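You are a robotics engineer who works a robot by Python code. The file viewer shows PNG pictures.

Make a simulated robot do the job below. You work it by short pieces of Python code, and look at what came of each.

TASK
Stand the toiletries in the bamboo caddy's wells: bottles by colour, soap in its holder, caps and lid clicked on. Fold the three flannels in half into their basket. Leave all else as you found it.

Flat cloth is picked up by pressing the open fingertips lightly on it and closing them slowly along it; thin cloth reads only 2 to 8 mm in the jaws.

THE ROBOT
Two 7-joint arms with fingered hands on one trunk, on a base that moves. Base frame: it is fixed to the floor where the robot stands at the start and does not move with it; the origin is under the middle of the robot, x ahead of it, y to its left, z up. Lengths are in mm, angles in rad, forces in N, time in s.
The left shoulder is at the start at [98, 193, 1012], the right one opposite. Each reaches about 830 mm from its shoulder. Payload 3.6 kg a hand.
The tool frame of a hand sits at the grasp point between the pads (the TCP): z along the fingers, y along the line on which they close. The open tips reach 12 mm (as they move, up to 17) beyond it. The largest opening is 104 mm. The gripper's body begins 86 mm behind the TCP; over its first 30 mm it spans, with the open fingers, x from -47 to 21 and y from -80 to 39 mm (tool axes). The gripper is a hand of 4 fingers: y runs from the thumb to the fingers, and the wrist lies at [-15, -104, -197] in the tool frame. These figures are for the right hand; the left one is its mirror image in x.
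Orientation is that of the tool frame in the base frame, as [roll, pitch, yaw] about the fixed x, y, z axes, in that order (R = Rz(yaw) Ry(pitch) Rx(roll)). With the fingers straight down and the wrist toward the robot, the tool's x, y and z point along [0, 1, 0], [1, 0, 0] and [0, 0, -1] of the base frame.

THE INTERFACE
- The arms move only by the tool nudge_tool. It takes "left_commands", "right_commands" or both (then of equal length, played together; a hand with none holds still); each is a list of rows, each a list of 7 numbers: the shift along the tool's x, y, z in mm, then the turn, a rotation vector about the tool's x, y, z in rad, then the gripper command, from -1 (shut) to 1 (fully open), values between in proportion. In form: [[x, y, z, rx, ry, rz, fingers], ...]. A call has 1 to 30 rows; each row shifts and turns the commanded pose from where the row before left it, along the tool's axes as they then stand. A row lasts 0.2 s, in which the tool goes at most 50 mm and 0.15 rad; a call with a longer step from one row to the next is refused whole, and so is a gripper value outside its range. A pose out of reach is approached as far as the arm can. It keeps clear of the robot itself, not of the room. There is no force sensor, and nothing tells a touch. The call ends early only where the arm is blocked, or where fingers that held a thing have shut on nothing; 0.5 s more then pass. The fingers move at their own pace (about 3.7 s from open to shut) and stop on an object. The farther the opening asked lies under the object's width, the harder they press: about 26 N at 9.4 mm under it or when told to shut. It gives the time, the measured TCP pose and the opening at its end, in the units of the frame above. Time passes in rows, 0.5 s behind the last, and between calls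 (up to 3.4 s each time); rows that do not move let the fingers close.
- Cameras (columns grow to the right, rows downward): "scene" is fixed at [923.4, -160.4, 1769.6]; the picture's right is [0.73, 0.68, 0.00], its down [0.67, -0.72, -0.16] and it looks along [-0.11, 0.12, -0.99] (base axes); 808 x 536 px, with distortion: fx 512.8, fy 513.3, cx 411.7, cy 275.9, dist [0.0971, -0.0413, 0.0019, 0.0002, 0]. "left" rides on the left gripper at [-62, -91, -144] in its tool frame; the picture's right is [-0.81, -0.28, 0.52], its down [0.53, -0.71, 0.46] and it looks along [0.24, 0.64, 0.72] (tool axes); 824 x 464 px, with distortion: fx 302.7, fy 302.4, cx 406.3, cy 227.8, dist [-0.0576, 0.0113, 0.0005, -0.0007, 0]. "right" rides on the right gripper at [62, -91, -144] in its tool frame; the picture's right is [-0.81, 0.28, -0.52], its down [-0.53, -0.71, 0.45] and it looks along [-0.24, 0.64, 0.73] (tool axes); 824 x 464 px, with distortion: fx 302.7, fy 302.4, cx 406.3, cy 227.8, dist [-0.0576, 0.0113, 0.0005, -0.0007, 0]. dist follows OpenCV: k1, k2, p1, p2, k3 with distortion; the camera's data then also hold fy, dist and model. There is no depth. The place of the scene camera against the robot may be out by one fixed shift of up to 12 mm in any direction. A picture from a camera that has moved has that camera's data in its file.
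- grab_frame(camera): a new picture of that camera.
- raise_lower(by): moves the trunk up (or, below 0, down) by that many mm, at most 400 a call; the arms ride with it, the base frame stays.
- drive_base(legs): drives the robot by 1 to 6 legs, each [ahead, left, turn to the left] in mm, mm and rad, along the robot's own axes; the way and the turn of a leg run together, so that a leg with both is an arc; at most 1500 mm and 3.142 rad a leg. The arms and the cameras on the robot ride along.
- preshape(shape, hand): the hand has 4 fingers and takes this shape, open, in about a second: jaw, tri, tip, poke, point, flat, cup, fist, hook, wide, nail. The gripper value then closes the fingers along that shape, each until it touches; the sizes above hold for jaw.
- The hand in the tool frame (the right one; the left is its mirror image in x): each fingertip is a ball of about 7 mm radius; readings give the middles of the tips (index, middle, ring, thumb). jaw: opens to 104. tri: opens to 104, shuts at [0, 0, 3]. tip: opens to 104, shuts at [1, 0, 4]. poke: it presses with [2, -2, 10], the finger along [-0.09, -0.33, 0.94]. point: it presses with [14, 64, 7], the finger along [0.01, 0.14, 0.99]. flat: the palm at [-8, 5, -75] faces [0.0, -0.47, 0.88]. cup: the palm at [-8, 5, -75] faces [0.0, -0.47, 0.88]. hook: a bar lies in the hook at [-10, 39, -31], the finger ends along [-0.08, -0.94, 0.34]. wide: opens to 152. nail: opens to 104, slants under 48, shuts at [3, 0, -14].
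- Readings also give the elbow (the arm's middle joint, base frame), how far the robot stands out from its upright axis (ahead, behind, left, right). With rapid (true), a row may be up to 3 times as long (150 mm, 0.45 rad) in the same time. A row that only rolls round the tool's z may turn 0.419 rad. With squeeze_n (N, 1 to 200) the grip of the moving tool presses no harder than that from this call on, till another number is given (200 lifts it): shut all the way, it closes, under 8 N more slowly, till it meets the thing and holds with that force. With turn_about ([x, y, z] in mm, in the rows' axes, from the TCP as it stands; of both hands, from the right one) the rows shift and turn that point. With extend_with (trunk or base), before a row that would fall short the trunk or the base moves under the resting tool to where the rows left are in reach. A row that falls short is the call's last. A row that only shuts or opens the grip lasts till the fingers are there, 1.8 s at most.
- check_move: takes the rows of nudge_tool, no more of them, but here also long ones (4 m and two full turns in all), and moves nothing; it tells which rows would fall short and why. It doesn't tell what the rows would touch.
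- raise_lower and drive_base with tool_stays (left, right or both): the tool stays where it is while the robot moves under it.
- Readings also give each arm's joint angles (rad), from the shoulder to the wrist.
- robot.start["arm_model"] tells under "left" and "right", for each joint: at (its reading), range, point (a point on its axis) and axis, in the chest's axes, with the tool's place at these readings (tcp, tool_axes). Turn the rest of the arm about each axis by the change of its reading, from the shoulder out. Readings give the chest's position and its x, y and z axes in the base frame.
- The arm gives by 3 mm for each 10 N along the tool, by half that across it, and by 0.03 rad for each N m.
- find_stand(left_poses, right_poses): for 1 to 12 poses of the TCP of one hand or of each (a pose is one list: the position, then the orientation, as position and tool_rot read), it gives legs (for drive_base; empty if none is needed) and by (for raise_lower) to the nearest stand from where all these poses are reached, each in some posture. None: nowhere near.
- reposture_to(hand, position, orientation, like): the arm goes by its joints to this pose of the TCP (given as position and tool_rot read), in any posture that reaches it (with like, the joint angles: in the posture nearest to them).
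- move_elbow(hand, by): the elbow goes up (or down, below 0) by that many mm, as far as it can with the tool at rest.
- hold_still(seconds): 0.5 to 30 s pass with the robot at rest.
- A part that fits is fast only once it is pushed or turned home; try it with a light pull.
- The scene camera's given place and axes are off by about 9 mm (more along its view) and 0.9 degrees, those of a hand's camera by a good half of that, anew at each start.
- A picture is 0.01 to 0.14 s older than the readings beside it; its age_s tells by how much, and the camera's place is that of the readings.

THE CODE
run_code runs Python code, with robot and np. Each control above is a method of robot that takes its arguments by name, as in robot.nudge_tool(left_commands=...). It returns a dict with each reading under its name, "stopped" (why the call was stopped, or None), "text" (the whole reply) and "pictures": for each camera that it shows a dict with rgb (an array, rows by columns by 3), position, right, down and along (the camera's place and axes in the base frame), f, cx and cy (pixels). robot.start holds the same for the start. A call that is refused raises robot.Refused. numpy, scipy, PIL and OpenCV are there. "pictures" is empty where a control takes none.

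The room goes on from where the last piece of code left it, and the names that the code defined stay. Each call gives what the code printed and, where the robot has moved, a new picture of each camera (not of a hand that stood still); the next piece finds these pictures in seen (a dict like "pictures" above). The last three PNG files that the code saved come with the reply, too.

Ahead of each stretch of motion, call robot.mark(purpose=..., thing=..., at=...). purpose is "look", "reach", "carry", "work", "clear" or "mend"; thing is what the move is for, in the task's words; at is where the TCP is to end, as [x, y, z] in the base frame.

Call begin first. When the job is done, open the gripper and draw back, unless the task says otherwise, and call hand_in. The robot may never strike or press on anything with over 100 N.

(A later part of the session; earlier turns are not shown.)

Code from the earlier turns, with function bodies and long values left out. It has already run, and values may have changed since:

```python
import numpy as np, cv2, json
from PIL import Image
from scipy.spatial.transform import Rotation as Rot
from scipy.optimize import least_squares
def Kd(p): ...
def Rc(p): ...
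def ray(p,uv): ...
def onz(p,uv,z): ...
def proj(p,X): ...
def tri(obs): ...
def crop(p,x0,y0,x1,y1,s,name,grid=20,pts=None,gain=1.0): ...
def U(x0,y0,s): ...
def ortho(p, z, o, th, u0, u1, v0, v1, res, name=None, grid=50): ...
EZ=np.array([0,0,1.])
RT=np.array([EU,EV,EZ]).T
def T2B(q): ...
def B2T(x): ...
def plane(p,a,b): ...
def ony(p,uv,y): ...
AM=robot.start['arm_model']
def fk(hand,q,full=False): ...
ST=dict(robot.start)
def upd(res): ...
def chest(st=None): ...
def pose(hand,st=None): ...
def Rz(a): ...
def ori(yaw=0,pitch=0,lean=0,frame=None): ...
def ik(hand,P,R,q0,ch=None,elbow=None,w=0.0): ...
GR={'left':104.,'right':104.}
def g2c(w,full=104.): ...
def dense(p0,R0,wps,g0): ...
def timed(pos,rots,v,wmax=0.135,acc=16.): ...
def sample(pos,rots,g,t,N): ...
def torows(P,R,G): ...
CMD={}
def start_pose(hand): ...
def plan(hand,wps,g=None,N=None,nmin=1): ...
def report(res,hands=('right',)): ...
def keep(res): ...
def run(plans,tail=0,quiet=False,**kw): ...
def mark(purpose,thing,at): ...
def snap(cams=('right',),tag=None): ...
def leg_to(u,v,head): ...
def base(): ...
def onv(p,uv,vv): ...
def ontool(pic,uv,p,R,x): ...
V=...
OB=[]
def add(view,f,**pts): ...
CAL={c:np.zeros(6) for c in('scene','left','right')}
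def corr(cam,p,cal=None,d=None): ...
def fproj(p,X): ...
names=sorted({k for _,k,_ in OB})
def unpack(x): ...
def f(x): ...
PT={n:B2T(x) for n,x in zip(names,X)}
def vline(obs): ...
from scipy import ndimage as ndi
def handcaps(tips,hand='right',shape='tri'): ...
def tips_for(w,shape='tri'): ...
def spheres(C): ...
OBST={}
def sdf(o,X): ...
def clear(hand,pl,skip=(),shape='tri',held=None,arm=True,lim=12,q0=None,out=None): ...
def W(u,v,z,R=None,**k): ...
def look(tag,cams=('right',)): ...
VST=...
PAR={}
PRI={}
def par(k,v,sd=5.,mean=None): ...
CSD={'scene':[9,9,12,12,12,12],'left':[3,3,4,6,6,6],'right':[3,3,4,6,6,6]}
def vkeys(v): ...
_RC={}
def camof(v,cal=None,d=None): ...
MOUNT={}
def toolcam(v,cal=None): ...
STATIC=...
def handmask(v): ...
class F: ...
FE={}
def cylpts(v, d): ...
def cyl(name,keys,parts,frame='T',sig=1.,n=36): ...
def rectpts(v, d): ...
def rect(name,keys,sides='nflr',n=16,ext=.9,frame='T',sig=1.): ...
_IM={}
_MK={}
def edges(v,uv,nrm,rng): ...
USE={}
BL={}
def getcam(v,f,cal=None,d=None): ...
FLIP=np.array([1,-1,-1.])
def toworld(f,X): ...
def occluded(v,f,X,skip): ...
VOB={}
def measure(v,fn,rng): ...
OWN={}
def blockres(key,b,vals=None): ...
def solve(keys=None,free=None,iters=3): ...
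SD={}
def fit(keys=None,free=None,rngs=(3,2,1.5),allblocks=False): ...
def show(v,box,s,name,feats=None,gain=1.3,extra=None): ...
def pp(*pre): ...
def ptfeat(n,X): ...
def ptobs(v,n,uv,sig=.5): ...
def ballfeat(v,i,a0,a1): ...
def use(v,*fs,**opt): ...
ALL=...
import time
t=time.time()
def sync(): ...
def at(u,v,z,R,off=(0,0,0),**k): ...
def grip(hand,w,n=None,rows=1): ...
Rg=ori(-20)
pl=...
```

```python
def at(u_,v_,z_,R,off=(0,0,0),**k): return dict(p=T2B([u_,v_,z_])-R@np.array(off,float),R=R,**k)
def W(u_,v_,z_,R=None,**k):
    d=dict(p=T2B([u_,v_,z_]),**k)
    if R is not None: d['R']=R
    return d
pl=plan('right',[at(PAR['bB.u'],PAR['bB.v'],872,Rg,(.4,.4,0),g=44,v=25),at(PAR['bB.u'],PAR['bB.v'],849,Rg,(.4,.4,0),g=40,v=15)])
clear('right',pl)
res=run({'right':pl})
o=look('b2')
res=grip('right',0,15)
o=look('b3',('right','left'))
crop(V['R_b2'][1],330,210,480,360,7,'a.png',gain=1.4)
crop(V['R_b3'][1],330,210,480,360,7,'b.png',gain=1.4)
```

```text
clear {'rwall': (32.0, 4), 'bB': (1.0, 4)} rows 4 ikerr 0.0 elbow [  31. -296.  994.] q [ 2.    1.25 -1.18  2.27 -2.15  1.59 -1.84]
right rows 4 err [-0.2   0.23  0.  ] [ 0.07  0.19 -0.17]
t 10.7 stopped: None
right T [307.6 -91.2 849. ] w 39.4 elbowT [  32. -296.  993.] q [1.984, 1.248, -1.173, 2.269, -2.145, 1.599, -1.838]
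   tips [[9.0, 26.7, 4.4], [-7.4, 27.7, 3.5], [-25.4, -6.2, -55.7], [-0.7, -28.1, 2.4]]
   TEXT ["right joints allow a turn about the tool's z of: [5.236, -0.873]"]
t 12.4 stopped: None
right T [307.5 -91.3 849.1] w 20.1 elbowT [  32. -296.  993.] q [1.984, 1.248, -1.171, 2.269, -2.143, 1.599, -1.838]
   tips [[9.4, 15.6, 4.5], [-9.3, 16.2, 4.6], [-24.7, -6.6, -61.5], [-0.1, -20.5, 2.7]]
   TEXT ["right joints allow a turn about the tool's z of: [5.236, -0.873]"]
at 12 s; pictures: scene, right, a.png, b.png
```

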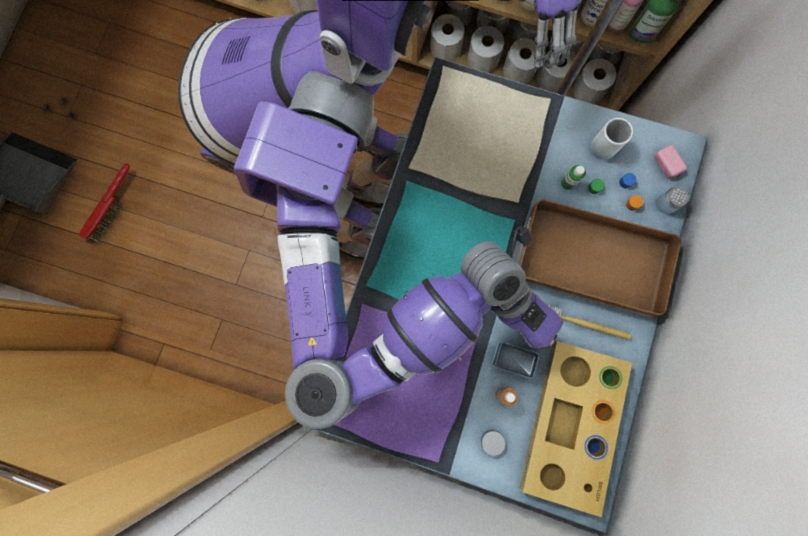

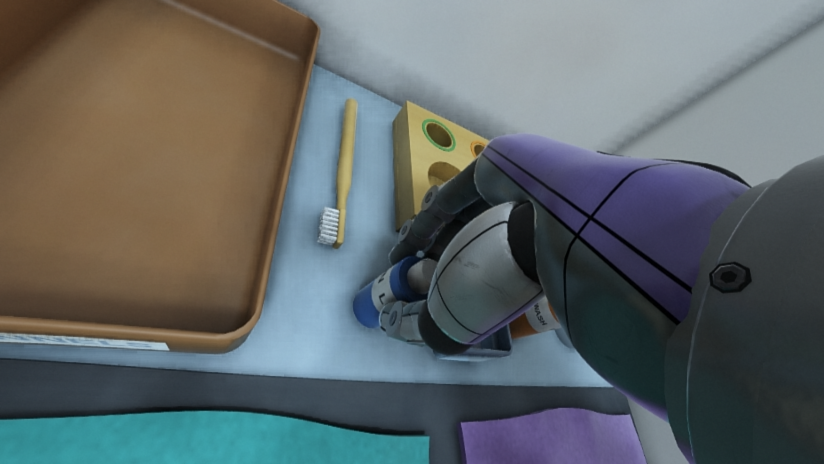

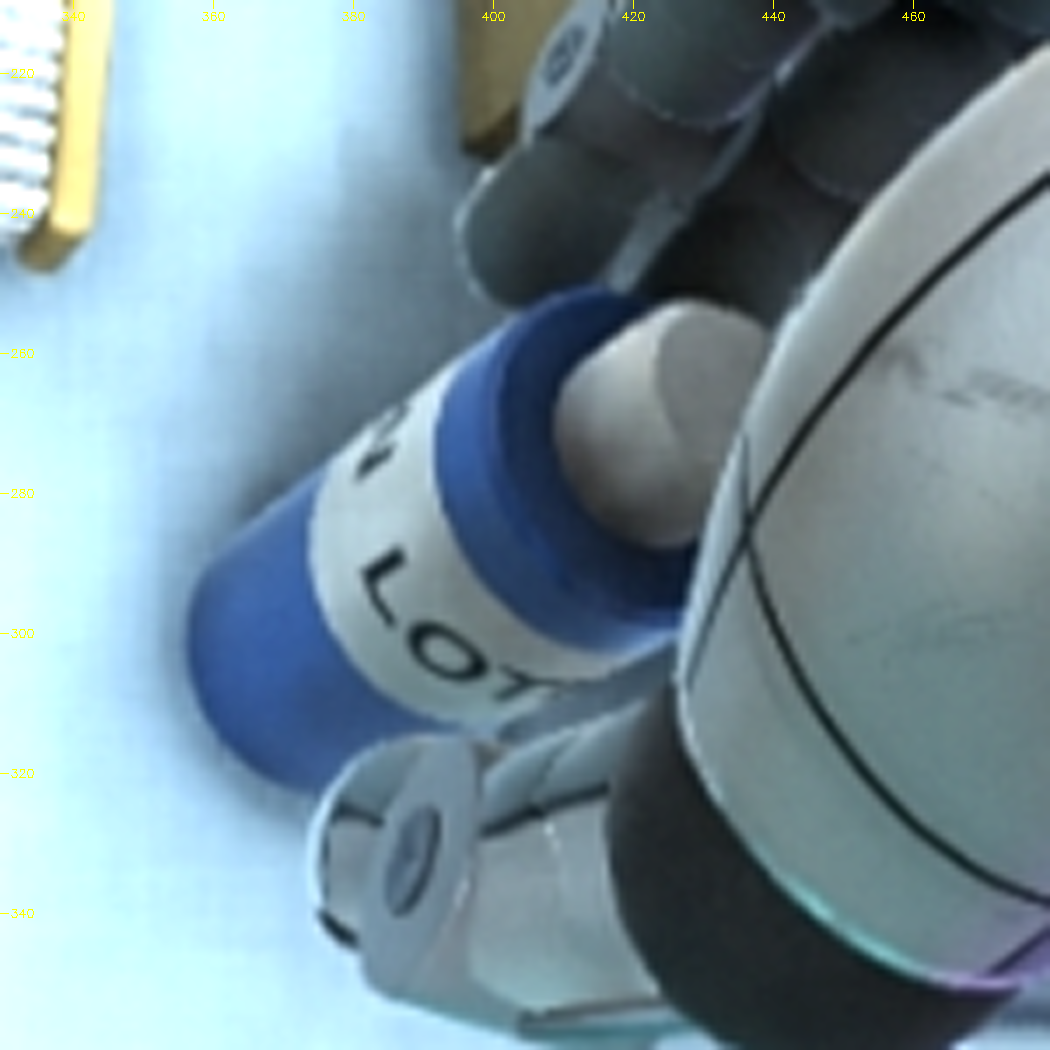

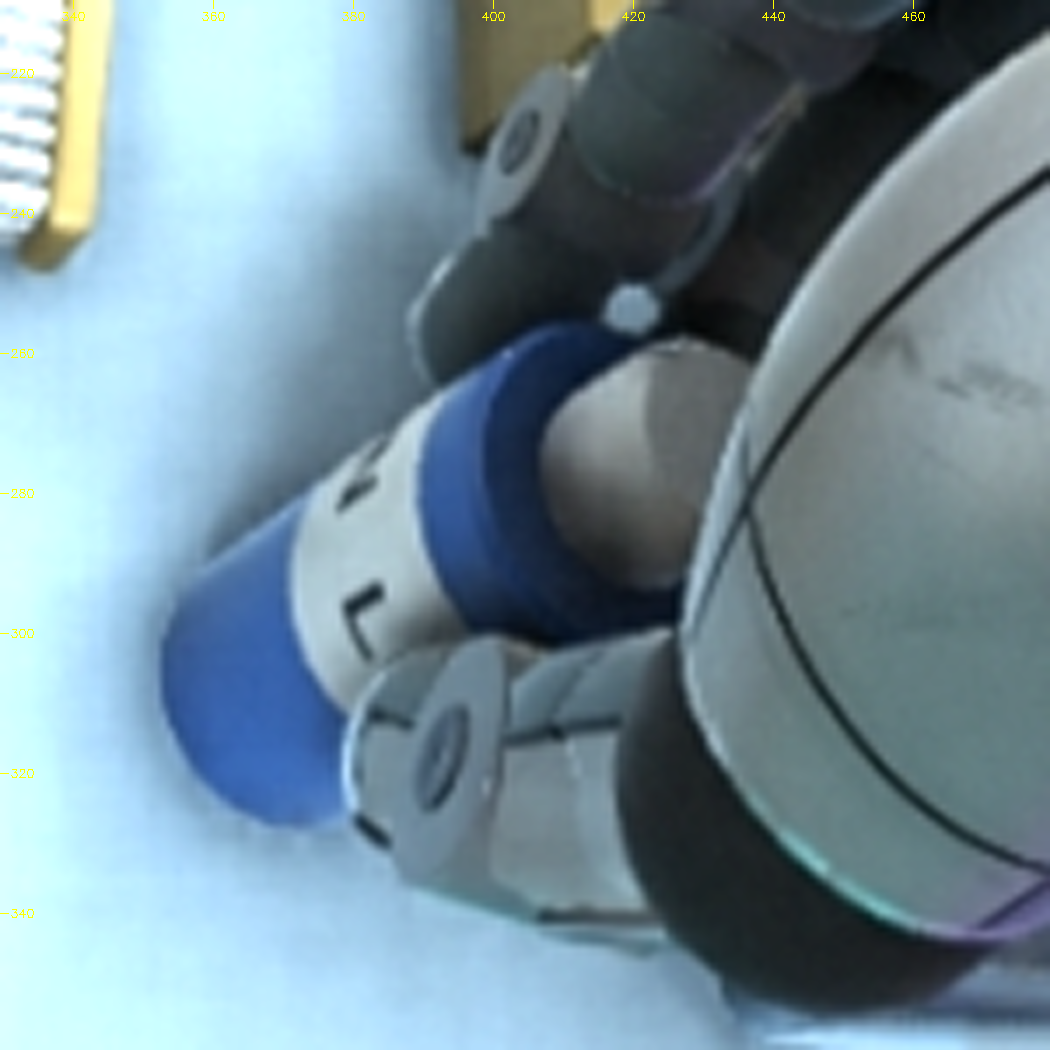

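```python
# more parts of the bottle model: label edges and shoulder
par('bot.l0',831,3);par('bot.l1',852,3);par('bot.rl',13.45,.3);par('bot.zsh',860,2)
for n in('bB','oB','gB'):
    cyl(n+'l',[n+'.u',n+'.v','bot.rl','bot.l0','bot.l1'],['bot','topnear','sil']);OWN[n+'l']=(n,)
def newview(v,feats,**opt):
    VOB[v]=dict(OBST);use(v,*feats,**opt)
newview('R_b2',['bB','bBn','bBl','cad','wg','wcup','mat'])
use('R_b1','bBl');use('R3','gBl','oBl');use('R2','gBl')
ballfeat('R_b2',0,130,215)
par('cup.z',880,3);
fit(rngs=(3,2,1.5))
pp('right.','z','bot','bB','cup','wg','wb.','R_b')
HELD={}
def hold(name,hand,c,parts,sd=(3,3,.8,40,40,30)):
    """c: table point of the thing that sits at the grip; parts: (kind,r,z0,z1,which) in table heights at the pick"""
    p,R=pose(hand);c=np.array(c,float);c_t=(T2B(c)-p)@R;R0=R.T@RT
    ks=[f'h_{name}.{a}' for a in('x','y','z','a','b','c')]
    for k,s_ in zip(ks,sd): par(k,0,s_)
    def xf(vals,X): return c_t+(vals[:3]+X@cv2.Rodrigues(vals[3:6]/1000)[0].T)@R0.T
    def inv(vals,Xt): return ((Xt-c_t)@R0-vals[:3])@cv2.Rodrigues(vals[3:6]/1000)[0]
    fs=[]
    for i,pt in enumerate(parts):
        n=f'h_{name}{i}'
        if pt[0]=='cyl':
            cv=np.array([0,0,pt[1],pt[2]-c[2],pt[3]-c[2]]);cyl(n,ks,pt[4],'tool')
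        else:
            cv=np.array([0,0,pt[1],pt[2],pt[3],pt[4]-c[2]]);rect(n,ks,pt[5],n=10,ext=pt[6],frame='tool')
        f0=FE[n];g0,p0=f0.gen,f0.pts
        FE[n]=F(n,ks,(lambda vals,D,cv=cv,p0=p0: xf(vals,p0(cv,D))*FLIP),(lambda vals,cam,cv=cv,g0=g0: g0(cv,inv(vals,cam*FLIP))),'tool');fs.append(n)
    HELD[name]=dict(ks=ks,xf=xf,c=c,R0=R0,fs=fs,hand=hand);return fs
def hpt(name,z,du=0,dv=0):
    H=HELD[name];return H['xf'](np.array([PAR[k] for k in H['ks']]),np.array([[du,dv,z-H['c'][2]]]))[0]
def haxis(name): return hpt(name,1)-hpt(name,0)
def hfit(name,v,rngs=(6,4,2.5,1.5,1.5),fs=None,**opt):
    H=HELD[name];fs=fs or H['fs'];use(v,*fs,**opt);fit([(v,f) for f in fs],lambda k:k in H['ks'],rngs)
    pp('h_'+name+'.')
def bottleparts(): return [('cyl',PAR['bot.r'],PAR['zt'],PAR['bot.zs'],['bot',('sil',.05,.4)]),('cyl',PAR['bot.rl'],PAR['bot.l0'],PAR['bot.l1'],['bot','topnear','sil']),('cyl',PAR['bot.rn'],PAR['bot.zs'],PAR['bot.zn'],['topfar','bot','sil'])]
hold('bB','right',[PAR['bB.u'],PAR['bB.v'],845.5],bottleparts())
par('h_bB.x',-1.7,3,0);par('h_bB.y',2.5,3,0)
hfit('bB','R_b3')
print('bottom',hpt('bB',PAR['zt']),'grip',hpt('bB',845.5),'axis',haxis('bB'))
show('R_b2',(330,210,480,360),7,'a.png');show('R_b3',(330,210,480,360),7,'b.png')
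```

```text
right.0=2.61±0.24  right.1=3.49±0.25  right.2=3.37±0.75  right.3=6.48±0.95  right.4=-11.43±0.88  right.5=-5.41±0.99  zt=803.74±0.56  zc=834.39±0.56  wg.u=471.96±0.61  wg.v=-136.62±0.49  wb.u=476.80±0.70  wb.v=-256.14±0.60  bot.r=13.31±0.06  bot.zs=862.73±0.55  bot.zn=873.97±0.54  bot.rn=7.69±0.06  bot.l0=832.48±0.57  bot.l1=854.81±0.56  bB.u=308.29±0.48  bB.v=-90.89±0.40  cup.u=358.06±0.65  cup.v=278.36±0.63  cup.r=24.81±0.09  cup.z=878.29±0.64  cup.ri=21.57±0.09  cup.rb=24.00±0.00  R_b1:0=0.10±0.26  R_b1:1=-0.29±0.28  R_b1:2=0.26±0.25  R_b1:3=0.35±0.71  R_b1:4=0.78±0.75  R_b1:5=-0.18±0.61  bot.rl=13.83±0.08  bot.zsh=860.00±0.00  R_b2:0=-0.09±0.26  R_b2:1=-0.18±0.27  R_b2:2=-0.02±0.27  R_b2:3=-0.10±0.91  R_b2:4=0.36±0.76  R_b2:5=0.08±0.63
h_bB.x=-3.28±0.30  h_bB.y=1.61±0.35  h_bB.z=0.15±0.72  h_bB.a=15.82±3.76  h_bB.b=-3.74±4.37  h_bB.c=0.06±30.00
bottom [ 1.68 -2.95 45.21] grip [ 1.01 -3.02  3.46] axis [-0.02 -0.   -1.  ]
at 12 s; pictures: a.png, b.png
```

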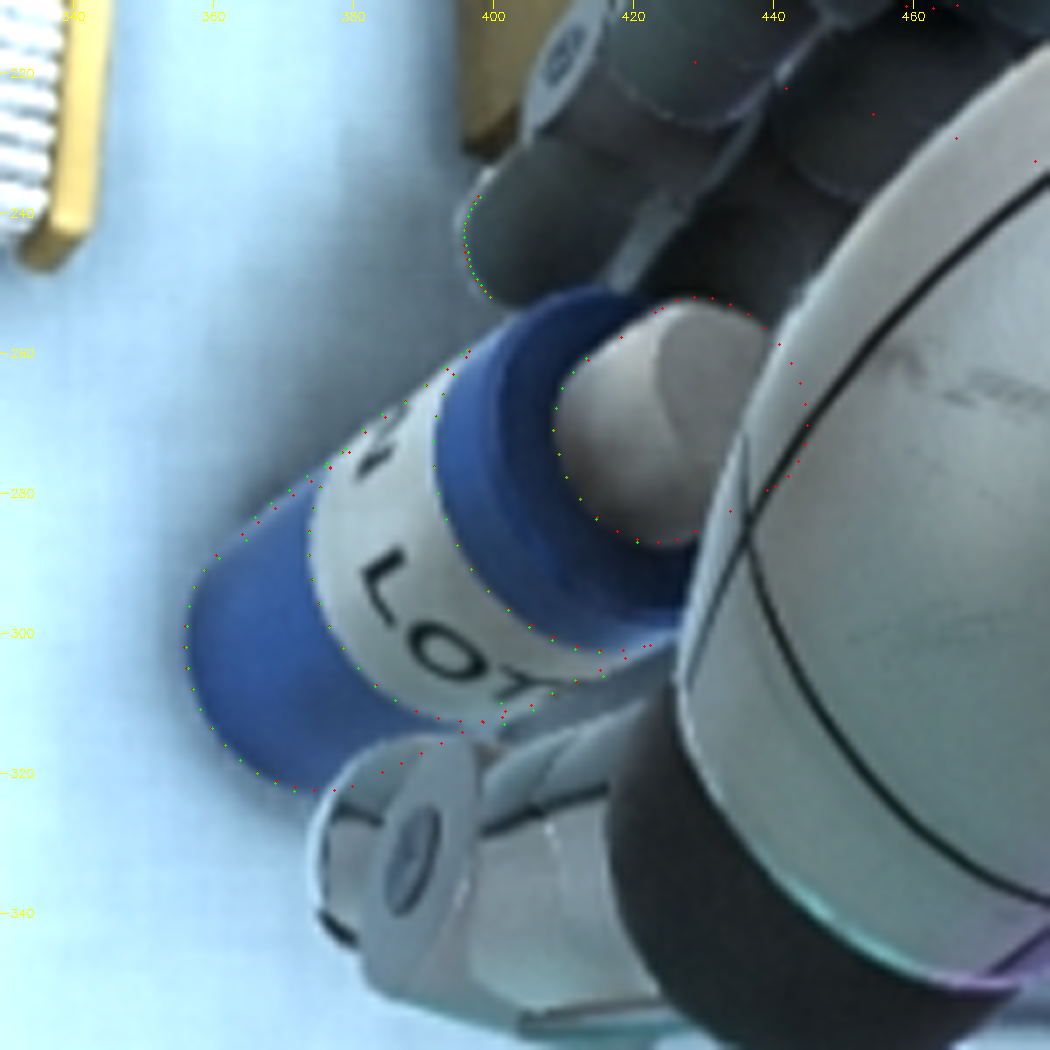

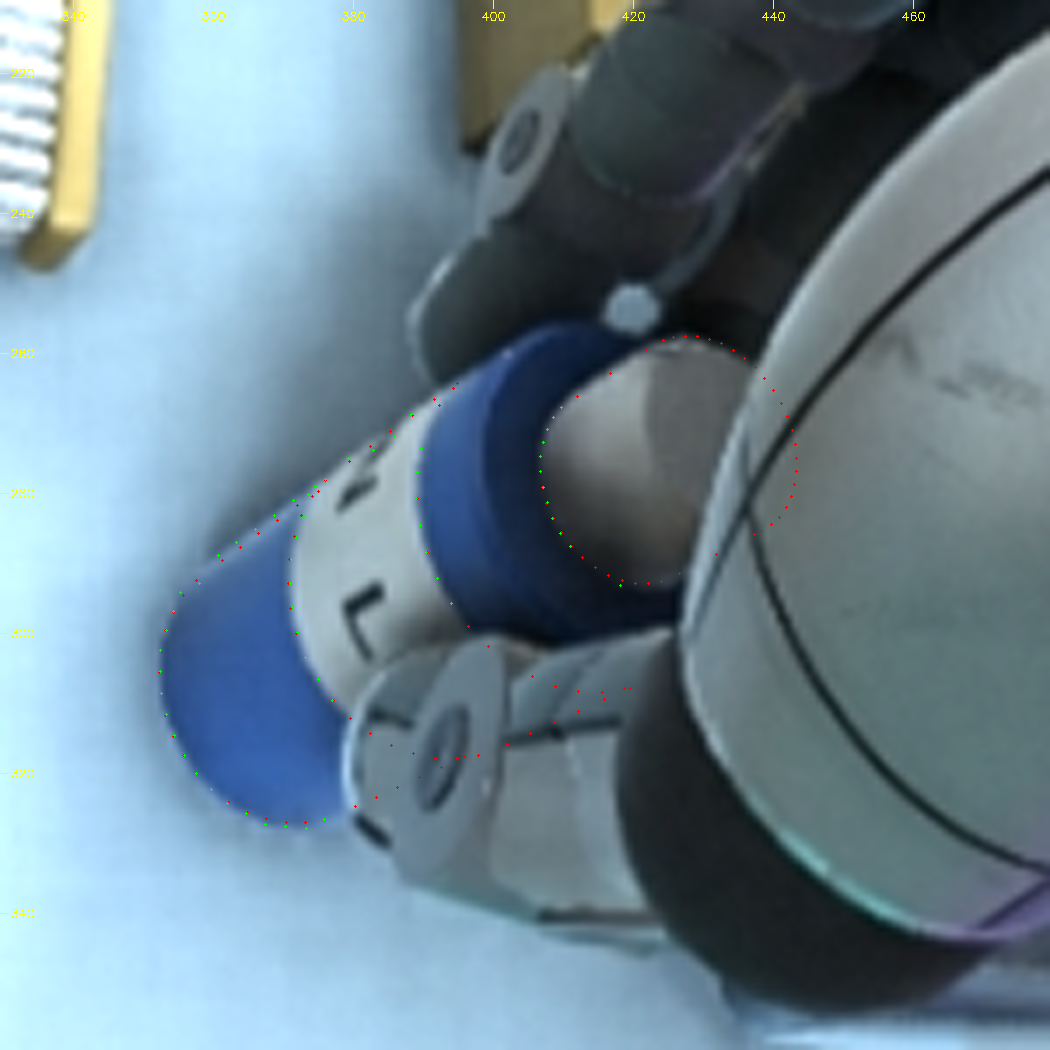

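```python
def heldcaps(name,r,z0,z1):
    a,b=hpt(name,z0+r*.5),hpt(name,z1-r*.5);return [(a,b,r*.8)]
OBST.pop('bB')
b=hpt('bB',PAR['zt']);wu,wv=PAR['wb.u'],PAR['wb.v']
p,R=pose('right');c=B2T(p)
pl=plan('right',[W(c[0],c[1],905,Rg,v=30,b=30),at(wu-15,wv+15,868,Rg,b,b=20),at(wu,wv,PAR['zc']+16,Rg,b,v=20)],g=0)
pl2=(pl[0],pl[1],pl[2]*0+24)
clear('right',pl2,held=heldcaps('bB',13.3,804,874))
mark('carry','blue bottle',at(wu,wv,PAR['zt']+4,Rg,b)['p'])
res=run({'right':pl},tail=1)
o=look('b4',('right','left','scene'))
newview('R_b4',['cad','wg','wo','wb','wcup','ws','wbuds','wbr'])
show('R_b4',(230,180,480,400),5,'a.png',HELD['bB']['fs'])
```

```text
clear {'back': (17.5, 10), 'rwall': (32.4, 0), 'table': (-3.6, 0)} rows 10 ikerr 0.0 elbow [ 100. -255. 1007.] q [ 2.13  1.   -1.13  1.2  -2.07  1.33 -2.63]
right rows 11 err [-0.53 -0.28  1.29] [-0.26 -0.37 -0.17]
t 14.9 stopped: None
right T [ 478.5 -259.   896.9] w 19.6 elbowT [  98. -257. 1009.] q [2.147, 1.005, -1.154, 1.211, -2.063, 1.316, -2.623]
   tips [[9.4, 15.6, 4.5], [-9.4, 14.7, 4.3], [-24.8, -4.5, -65.2], [0.3, -19.4, 1.7]]
   TEXT ["right joints allow a turn about the tool's z of: [1.396, -0.175]"]
at 15 s; pictures: scene, right, a.png
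```

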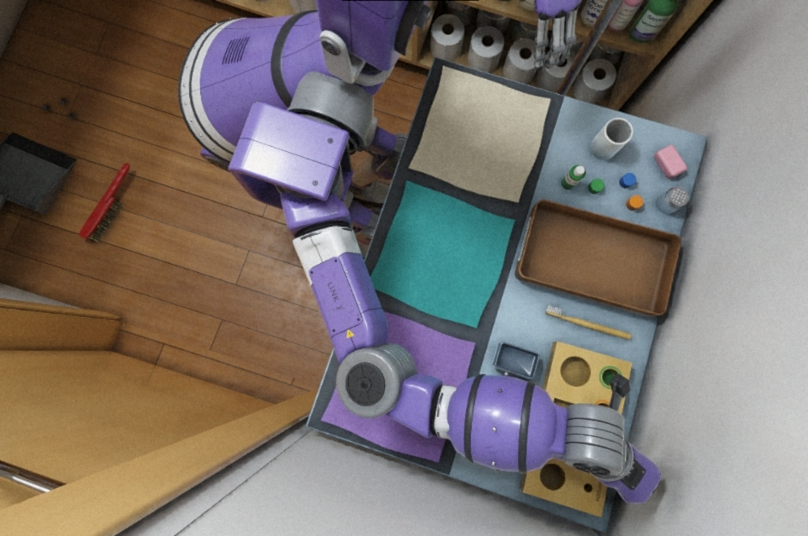

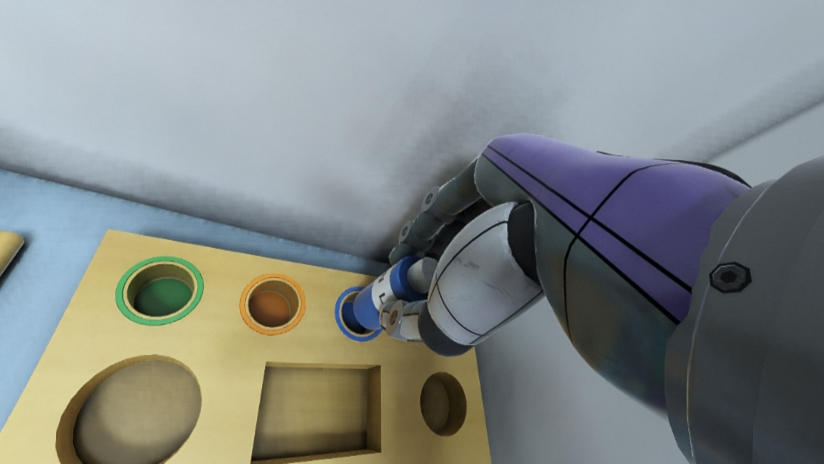

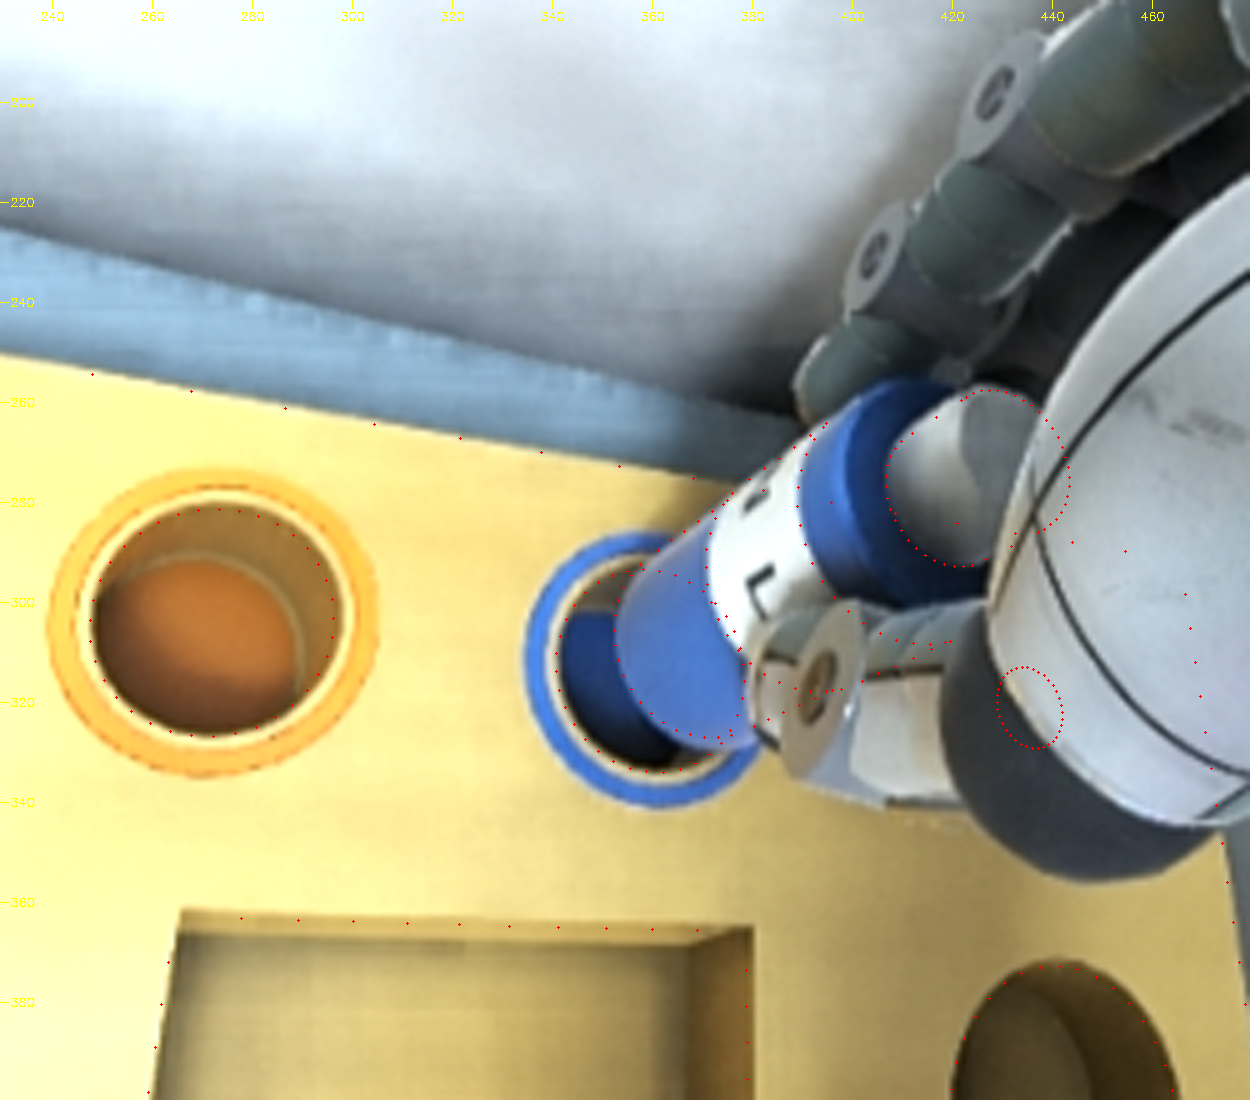

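```python
par('ring.r',19.3,2);par('zf',813,5);par('disc.r',13.5,2);par('zfb',813,5)
for n in('wg','wo','wb'):
    cyl(n+'R',[n+'.u',n+'.v','ring.r','zt','zc'],['top']);OWN[n+'R']=('caddy',)
for n in('wg','wo'):
    cyl(n+'F',[n+'.u',n+'.v','wbot.r','zt','zf'],['top']);OWN[n+'F']=('caddy',)
def inhand_mask(v,name,r,z0,z1):
    """hide the held thing from the table features of view v"""
    edges(v,np.array([[10.,10]]),np.array([[1.,0]]),1);tc=toolcam(v)
    for z in np.arange(z0,z1+1,3):
        X=np.array([hpt(name,z,r*np.cos(a),r*np.sin(a)) for a in np.linspace(0,6.28,24)])
        cv2.fillConvexPoly(_MK[v],fproj(tc,X).round().astype(np.int32),1)
inhand_mask('R_b4','bB',15.3,802,874)
use('R_b4','wgR','woR','wbR');use('R_b1','wgR');use('R_b2','wgR')
fit([k for k in USE if k[0] in('R_b4',) or k[1]=='wgR'],rngs=(3,2,1.5),allblocks=True)
pp('right.','z','w','ring','cad','R_b4')
def truetool(v,hand='right'):
    """tool pose of view v in the fitted world"""
    c=camof(v);t=toolcam(v);R=c['_R']@t['_R'].T;return c['position']-R@t['position'],R
def forget(name):
    for k in [k for k in USE if k[1].startswith('h_'+name)]: USE.pop(k);BL.pop(k,None)
forget('bB');hfit('bB','R_b4',rngs=(3,2,1.5))
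p,R=truetool('R_b4');print('told',B2T(pose('right')[0]),'fitted',B2T(p))
print('bottom',B2T(p+R@hpt('bB',PAR['zt'])),'axis',(R@haxis('bB'))@RT*1000,'well',PAR['wb.u'],PAR['wb.v'])
cam=camof('R_b4')
ex=[]
for z,cx in((810,0),(815,0)):
  for n,r in(('wg',14.5),('wo',14.5),('wcup',25.6),('wbuds',20.5)):
    ex+=list(fproj(cam,T2B(np.array([[PAR[n+'.u']+r*np.cos(a),PAR[n+'.v']+r*np.sin(a),z] for a in np.linspace(0,6.28,14)])))) if z==810 else []
show('R_b4',(40,220,500,464),3,'a.png',extra=ex,gain=1.1)
```

```text
right.0=2.55±0.23  right.1=3.56±0.23  right.2=3.45±0.70  right.3=6.83±0.81  right.4=-11.13±0.79  right.5=-5.29±0.86  zt=803.64±0.53  zc=834.34±0.53  cad.u=440.15±0.51  cad.v=-233.05±0.45  cad.hu=66.02±0.15  cad.hv=129.60±0.20  cad.th=2.27±0.09  wbot.r=14.98±0.04  wg.u=472.44±0.50  wg.v=-136.95±0.42  wo.u=474.76±0.51  wo.v=-196.71±0.43  wb.u=477.23±0.52  wb.v=-256.42±0.46  wcup.u=412.92±0.48  wcup.v=-146.31±0.40  wcup.r=25.97±0.06  wbuds.u=419.98±0.53  wbuds.v=-325.62±0.51  wbuds.r=20.92±0.08  wbr.u=479.81±0.60  wbr.v=-323.24±0.55  wbr.r=6.61±0.16  ws.u=416.45±0.49  ws.v=-236.91±0.44  ws.hu=25.14±0.09  ws.hv=37.03±0.10  R_b4:0=-0.20±0.32  R_b4:1=0.08±0.31  R_b4:2=-0.21±0.29  R_b4:3=0.11±0.86  R_b4:4=0.23±0.93  R_b4:5=0.10±0.79  ring.r=19.90±0.05  zf=813.00±0.00  zfb=813.00±0.00
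h_bB.x=-3.26±0.40  h_bB.y=1.61±0.41  h_bB.z=0.13±0.72  h_bB.a=15.29±4.12  h_bB.b=-4.13±4.57  h_bB.c=0.04±30.00
told [ 478.48 -259.01  896.9 ] fitted [ 478.48 -258.58  896.63]
bottom [ 476.56 -256.2   851.27] axis [-12.98 -10.02 999.87] well 477.2300342760179 -256.42112477810997
at 15 s; pictures: a.png
```

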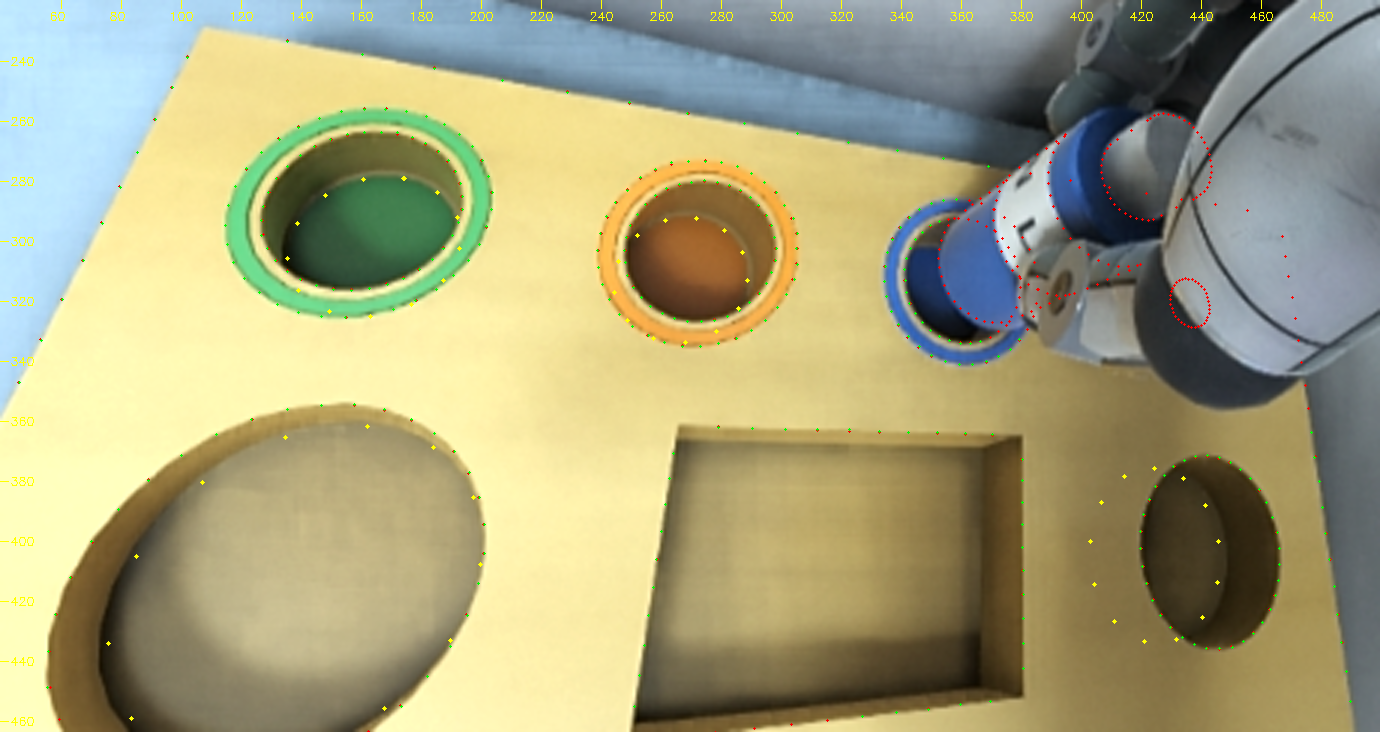

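```python
def upright(R,name):
    a=R@haxis(name);a/=np.linalg.norm(a);w=np.cross(a,EZ);return Rot.from_rotvec(w).as_matrix()@R
def from_view(v,hand,wps,g=None,**k):
    CMD[hand]=truetool(v)
    try: return plan(hand,wps,g=g,**k)
    finally: CMD.pop(hand)
ZF=811.8
p,R=truetool('R_b4');Ru=upright(R,'bB');b=hpt('bB',PAR['zt']);wu,wv=PAR['wb.u'],PAR['wb.v']
pl=from_view('R_b4','right',[at(wu,wv,PAR['zc']+5,Ru,b,v=8,b=2),at(wu,wv,PAR['zc']-6,Ru,b,v=6),at(wu,wv,ZF,Ru,b,v=8)],g=0)
res=run({'right':pl})
o=look('b5')
newview('R_b5',['cad','wg','wo','wgR','woR','wcup','ws','wbuds'])
fit([k for k in USE if k[0]=='R_b5'],lambda k:k.startswith('R_b5:'))
forget('bB');hfit('bB','R_b5',rngs=(3,2,1.5),fs=HELD['bB']['fs'][1:])
p,R=truetool('R_b5');print('bottom',B2T(p+R@hpt('bB',PAR['zt'])),'axis',(R@haxis('bB'))@RT*1000)
show('R_b5',(330,210,480,360),7,'a.png')
```

```text
right rows 6 err [0.68 0.21 1.55] [ 0.23  0.   -0.03]
t 16.7 stopped: None
right T [ 480.4 -258.1  858.7] w 19.0 elbowT [  97. -258.  995.] q [2.077, 1.007, -1.171, 1.218, -2.079, 1.251, -2.595]
   tips [[7.5, 15.0, 3.7], [-9.4, 14.7, 4.3], [-24.8, -4.5, -65.2], [-0.1, -20.0, 3.3]]
   TEXT ["right joints allow a turn about the tool's z of: [1.396, -0.175]"]
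h_bB.x=-3.53±0.34  h_bB.y=1.01±0.36  h_bB.z=0.02±0.75  h_bB.a=10.22±6.46  h_bB.b=-7.66±8.40  h_bB.c=-0.01±30.00
bottom [ 477.88 -256.41  813.03] axis [ -4.14   0.   999.99]
at 17 s; pictures: scene, right, a.png
```

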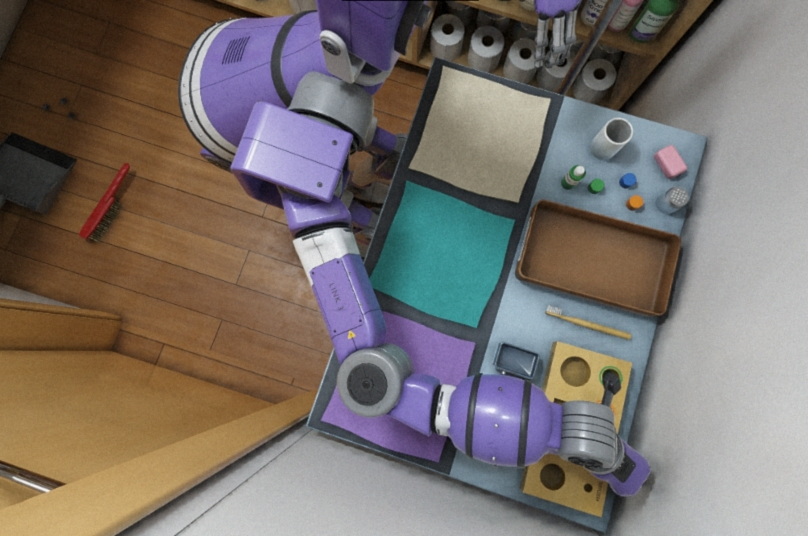

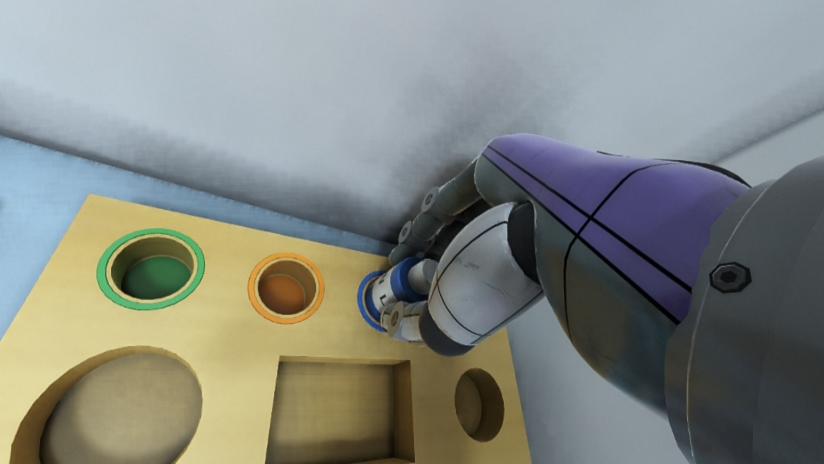

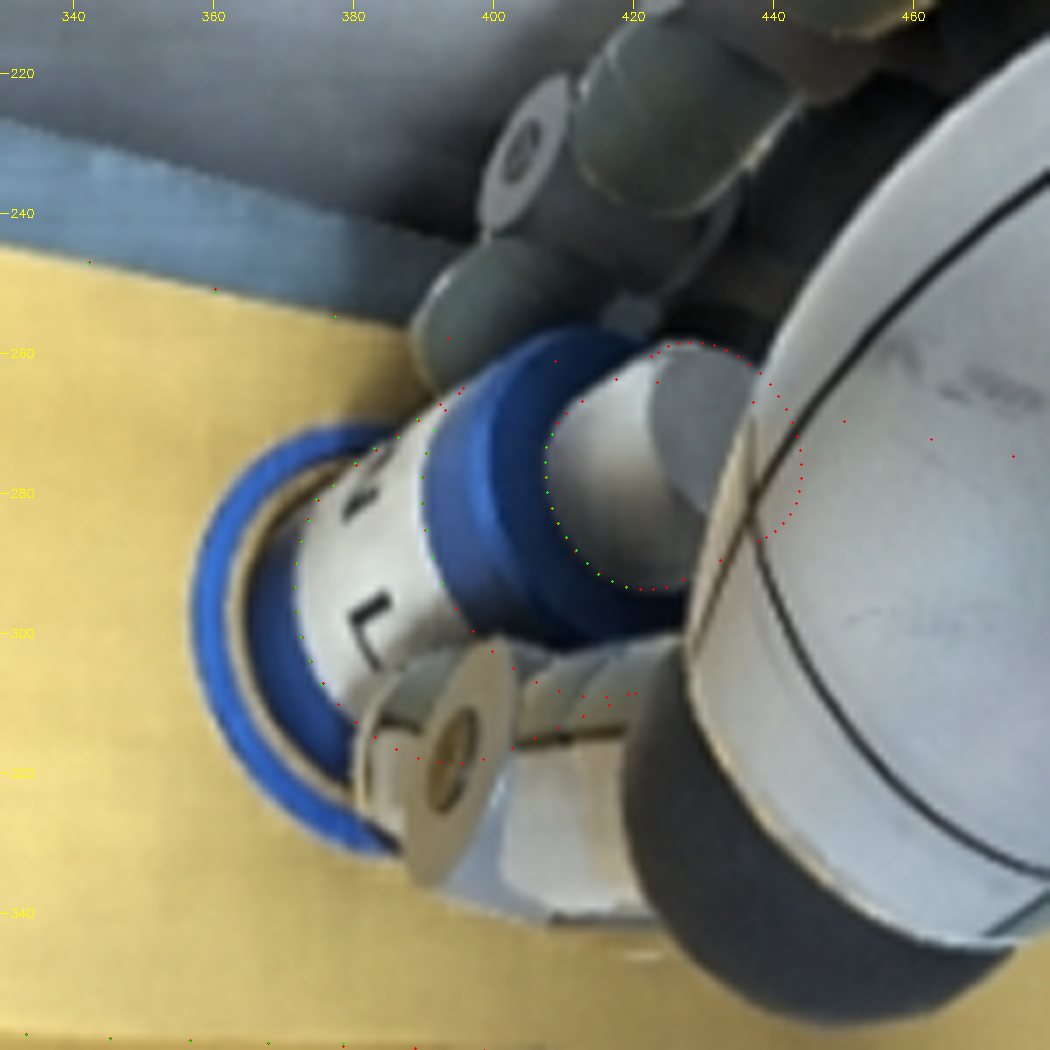

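```python
OBST['frame']=('box',-65,-488,36,100,0,0,3000)
OBST['bB']=('cyl',477.5,-256.4,14,812,884)
OFFB=(.7,-2.8,0)
mark('clear','blue bottle',T2B([480,-258,915]))
res=grip('right',42)
p,R=pose('right');c=B2T(p)
Ro=ori(-30)
pl=plan('right',[W(c[0],c[1],915,R,v=30,b=25),at(PAR['oB.u'],PAR['oB.v'],912,Ro,OFFB,b=20),at(PAR['oB.u'],PAR['oB.v'],888,Ro,OFFB,v=25)])
clear('right',pl,lim=20)
```

```text
t 18.0 stopped: None
right T [ 480.3 -258.1  857.6] w 41.3 elbowT [  97. -258.  995.] q [2.075, 1.007, -1.171, 1.218, -2.079, 1.253, -2.597]
   tips [[8.8, 28.0, 3.4], [-9.3, 27.9, 4.3], [-25.0, -7.7, -56.9], [0.6, -28.9, 2.9]]
   TEXT ["right joints allow a turn about the tool's z of: [1.396, -0.175]"]
clear {'back': (11.4, 1), 'rwall': (11.0, 8), 'oB': (7.8, 8), 'caddy': (11.7, 0), 'frame': (1.0, 8), 'bB': (-2.3, 0)} rows 8 ikerr 0.0 elbow [ -34. -317. 1014.] q [ 2.07  1.48 -1.16  2.04 -2.03  1.5  -2.08]
at 18 s; pictures: scene, right
```

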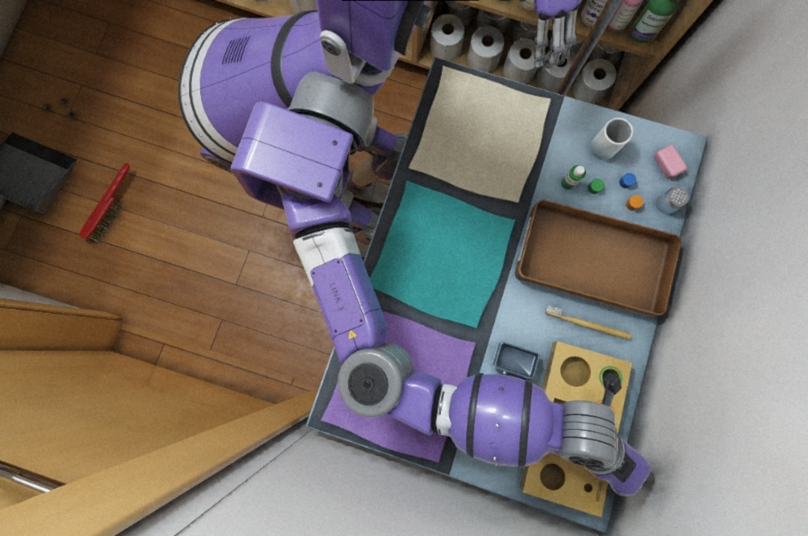

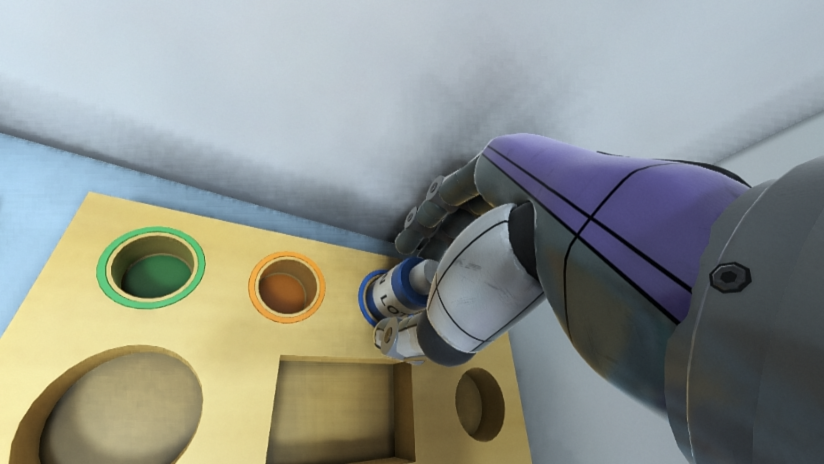

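```python
ZF=813.0
def swivel(hand,P,R,q0,zs):
    for z in zs:
        c,Rch=chest();Pc=(P-c)@Rch;Rcc=Rch.T@R;rg=np.array(AM[hand]['range'])
        def f(q):
            p,r,pts,_=fk(hand,q,True)
            return np.r_[p-Pc,300*Rot.from_matrix(r@Rcc.T).as_rotvec(),.05*(q-q0),.3*((c+Rch@pts[3])[2]-z)]
        s=least_squares(f,np.clip(q0,rg[:,0]+1e-3,rg[:,1]-1e-3),bounds=(rg[:,0],rg[:,1]))
        pts=fk(hand,s.x,True)[2];print('   ',z,'err',np.linalg.norm(s.fun[:6]).round(1),'elbow',B2T(c+Rch@pts[3]).round(),s.x)
q0=np.array(ST['right_joint angles'])
for n,P,R in[('orange',(310,-224,849),ori(-30)),('orange y0',(310,-224,849),ori(-10)),('lid',(315,-308,813),ori(-30)),('bwell',(477,-256,880),ori(-30)),('green',(315,192,849),ori(-20)),('buds',(420,-326,860),ori(-25))]:
    print(n);swivel('right',T2B(P),R,q0,[880,930,1010,1100,1150])
```

```text
orange
    880 err 0.0 elbow [  -5. -280.  880.] [ 1.05  1.05  0.05  2.08 -2.38  1.81 -2.34]
    930 err 0.0 elbow [ -25. -304.  930.] [ 1.06  1.25 -0.1   2.08 -2.25  1.65 -2.19]
    1010 err 0.0 elbow [ -42. -318. 1010.] [ 1.98  1.5  -1.2   2.08 -2.1   1.4  -2.02]
    1100 err 6.0 elbow [ -37. -317. 1037.] [ 2.97  1.46 -2.24  2.06 -2.06  1.34 -1.97]
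    1150 err 10.2 elbow [ -32. -315. 1041.] [ 2.97  1.44 -2.25  2.05 -2.05  1.33 -1.96]
orange y0
    880 err 0.0 elbow [ -24. -285.  880.] [ 0.94  1.07  0.2   2.03 -2.18  1.64 -2.69]
    930 err 0.0 elbow [ -46. -308.  930.] [ 0.85  1.27  0.13  2.03 -2.06  1.46 -2.58]
    1010 err 0.2 elbow [ -65. -321. 1013.] [ 2.97  1.58 -2.19  2.03 -1.92  1.17 -2.45]
    1100 err 0.0 elbow [ -66. -309. 1100.] [ 0.69  1.87 -0.13  2.03 -1.8   0.85 -2.34]
    1150 err 0.0 elbow [ -57. -288. 1150.] [ 0.61  2.05 -0.19  2.03 -1.73  0.66 -2.28]
lid
    880 err 0.0 elbow [ -41. -289.  880.] [ 0.82  1.09  0.24  1.86 -2.36  1.56 -2.54]
    930 err 0.0 elbow [ -58. -310.  930.] [ 0.71  1.28  0.18  1.86 -2.23  1.4  -2.4 ]
    1010 err 0.0 elbow [ -68. -322. 1010.] [ 2.48  1.59 -1.83  1.86 -2.07  1.14 -2.22]
    1100 err 0.0 elbow [ -55. -307. 1100.] [ 0.57  1.89 -0.18  1.86 -1.94  0.83 -2.05]
    1150 err 0.0 elbow [ -36. -284. 1150.] [ 0.46  2.08 -0.25  1.86 -1.87  0.62 -1.94]
bwell
    880 err 2.6 elbow [ 146. -180.  904.] [ 1.69  0.6  -0.11  1.27 -2.86  1.68 -2.82]
    930 err 0.0 elbow [ 130. -213.  930.] [ 1.76  0.75 -0.4   1.25 -2.62  1.61 -2.66]
    1010 err 0.0 elbow [ 100. -255. 1010.] [ 2.17  1.   -1.25  1.25 -2.13  1.34 -2.38]
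    1100 err 0.0 elbow [  92. -246. 1100.] [ 2.76  0.94 -2.26  1.25 -1.69  1.   -2.25]
    1150 err 0.8 elbow [  95. -228. 1132.] [ 2.91  0.83 -2.57  1.25 -1.5   0.85 -2.24]
green
    880 err 13.4 elbow [209. -74. 965.] [ 2.04  0.31 -1.3   1.98 -2.3   2.01 -1.39]
    930 err 7.0 elbow [211. -72. 976.] [ 2.08  0.3  -1.33  1.98 -2.26  2.01 -1.36]
    1010 err 0.0 elbow [ 213.  -74. 1010.] [ 2.21  0.31 -1.44  1.97 -2.15  1.94 -1.27]
    1100 err 0.0 elbow [ 200.  -71. 1100.] [ 2.53  0.3  -1.77  1.97 -1.92  1.64 -1.12]
    1150 err 0.0 elbow [ 183.  -55. 1150.] [ 2.72  0.24 -1.96  1.97 -1.8   1.44 -1.06]
buds
    880 err 0.5 elbow [  98. -222.  885.] [ 1.51  0.75  0.07  1.36 -2.69  1.66 -3.  ]
    930 err 0.0 elbow [  60. -270.  930.] [ 1.57  1.03 -0.36  1.35 -2.34  1.48 -2.76]
    1010 err 0.0 elbow [  33. -296. 1010.] [ 2.16  1.25 -1.33  1.35 -1.97  1.19 -2.56]
    1100 err 0.6 elbow [  33. -284. 1094.] [ 2.97  1.13 -2.51  1.35 -1.61  0.86 -2.48]
    1150 err 5.2 elbow [  39. -279. 1100.] [ 2.97  1.1  -2.54  1.32 -1.57  0.84 -2.49]
at 18 s; pictures: none, as the robot has not moved
```

```python
Ro=ori(-72)
pl=plan('right',[W(c[0],c[1],917,R,v=30,b=25),at(PAR['oB.u']+40,PAR['oB.v']-5,915,ori(-68),OFFB,b=30),at(PAR['oB.u'],PAR['oB.v'],890,Ro,OFFB,v=25)])
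q=clear('right',pl,lim=20)
swivel('right',T2B((310,-224,851)),Ro,q,[980,1000,1020])
```

```text
clear {'back': (11.4, 0), 'rwall': (33.2, 11), 'oB': (9.3, 11), 'caddy': (11.7, 0), 'bB': (-2.3, 0)} rows 11 ikerr 0.0 elbow [  35. -295. 1016.] q [ 2.2   1.24 -1.29  1.95 -2.14  2.01 -1.39]
    980 err 0.1 elbow [  35. -293.  981.] [ 1.87  1.23 -1.03  1.98 -2.25  2.01 -1.38]
    1000 err 0.0 elbow [  32. -296. 1000.] [ 2.06  1.25 -1.25  1.98 -2.19  1.95 -1.34]
    1020 err 0.0 elbow [  29. -297. 1020.] [ 2.28  1.27 -1.52  1.98 -2.13  1.89 -1.29]
at 18 s; pictures: none, as the robot has not moved
```

```python
Ro=ori(-62)
pl=plan('right',[W(c[0],c[1],917,R,v=30,b=25),at(PAR['oB.u']+45,PAR['oB.v']-5,915,ori(-58),OFFB,b=30),at(PAR['oB.u'],PAR['oB.v'],886,Ro,OFFB,v=25)])
q=clear('right',pl,lim=20)
mark('reach','orange bottle',at(PAR['oB.u'],PAR['oB.v'],851,Ro,OFFB)['p'])
res=run({'right':pl})
o=look('o1',('right','scene'))
newview('R_o1',['oB','oBn','oBl','cad','wg','wo','wgR','woR','wcup','ws','wbuds','mat','lid'])
fit([k for k in USE if k[0]=='R_o1'],allblocks=True)
pp('right.','z','oB','R_o1','wo.')
show('R_o1',(250,170,500,400),4,'a.png')
```

```text
clear {'back': (11.4, 0), 'rwall': (26.5, 10), 'oB': (6.7, 9), 'caddy': (11.7, 0), 'bB': (-2.3, 0)} rows 10 ikerr 0.0 elbow [  19. -301. 1007.] q [ 2.09  1.3  -1.17  2.   -2.16  1.91 -1.55]
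right rows 10 err [-0.66 -0.48 -0.8 ] [-0.39 -0.08  0.35]
t 20.4 stopped: None
right T [ 310.1 -227.2  885.2] w 41.7 elbowT [  19. -302. 1006.] q [2.061, 1.299, -1.148, 2.007, -2.176, 1.913, -1.559]
   tips [[8.8, 28.0, 3.4], [-9.3, 27.9, 4.3], [-24.8, -6.5, -56.0], [0.6, -28.9, 2.9]]
   TEXT ["right joints allow a turn about the tool's z of: [3.491, -1.222]"]
right.0=2.72±0.20  right.1=3.50±0.21  right.2=4.56±0.56  right.3=7.00±0.71  right.4=-11.52±0.69  right.5=-5.12±0.77  zt=802.98±0.46  zc=833.72±0.45  wo.u=475.42±0.37  wo.v=-197.00±0.37  oB.u=310.92±0.33  oB.v=-224.05±0.36  zf=813.00±0.00  zfb=813.00±0.00  R_o1:0=-0.09±0.26  R_o1:1=-0.76±0.29  R_o1:2=0.22±0.20  R_o1:3=-0.73±0.73  R_o1:4=0.09±0.76  R_o1:5=-0.36±0.62
at 20 s; pictures: scene, right, a.png
```

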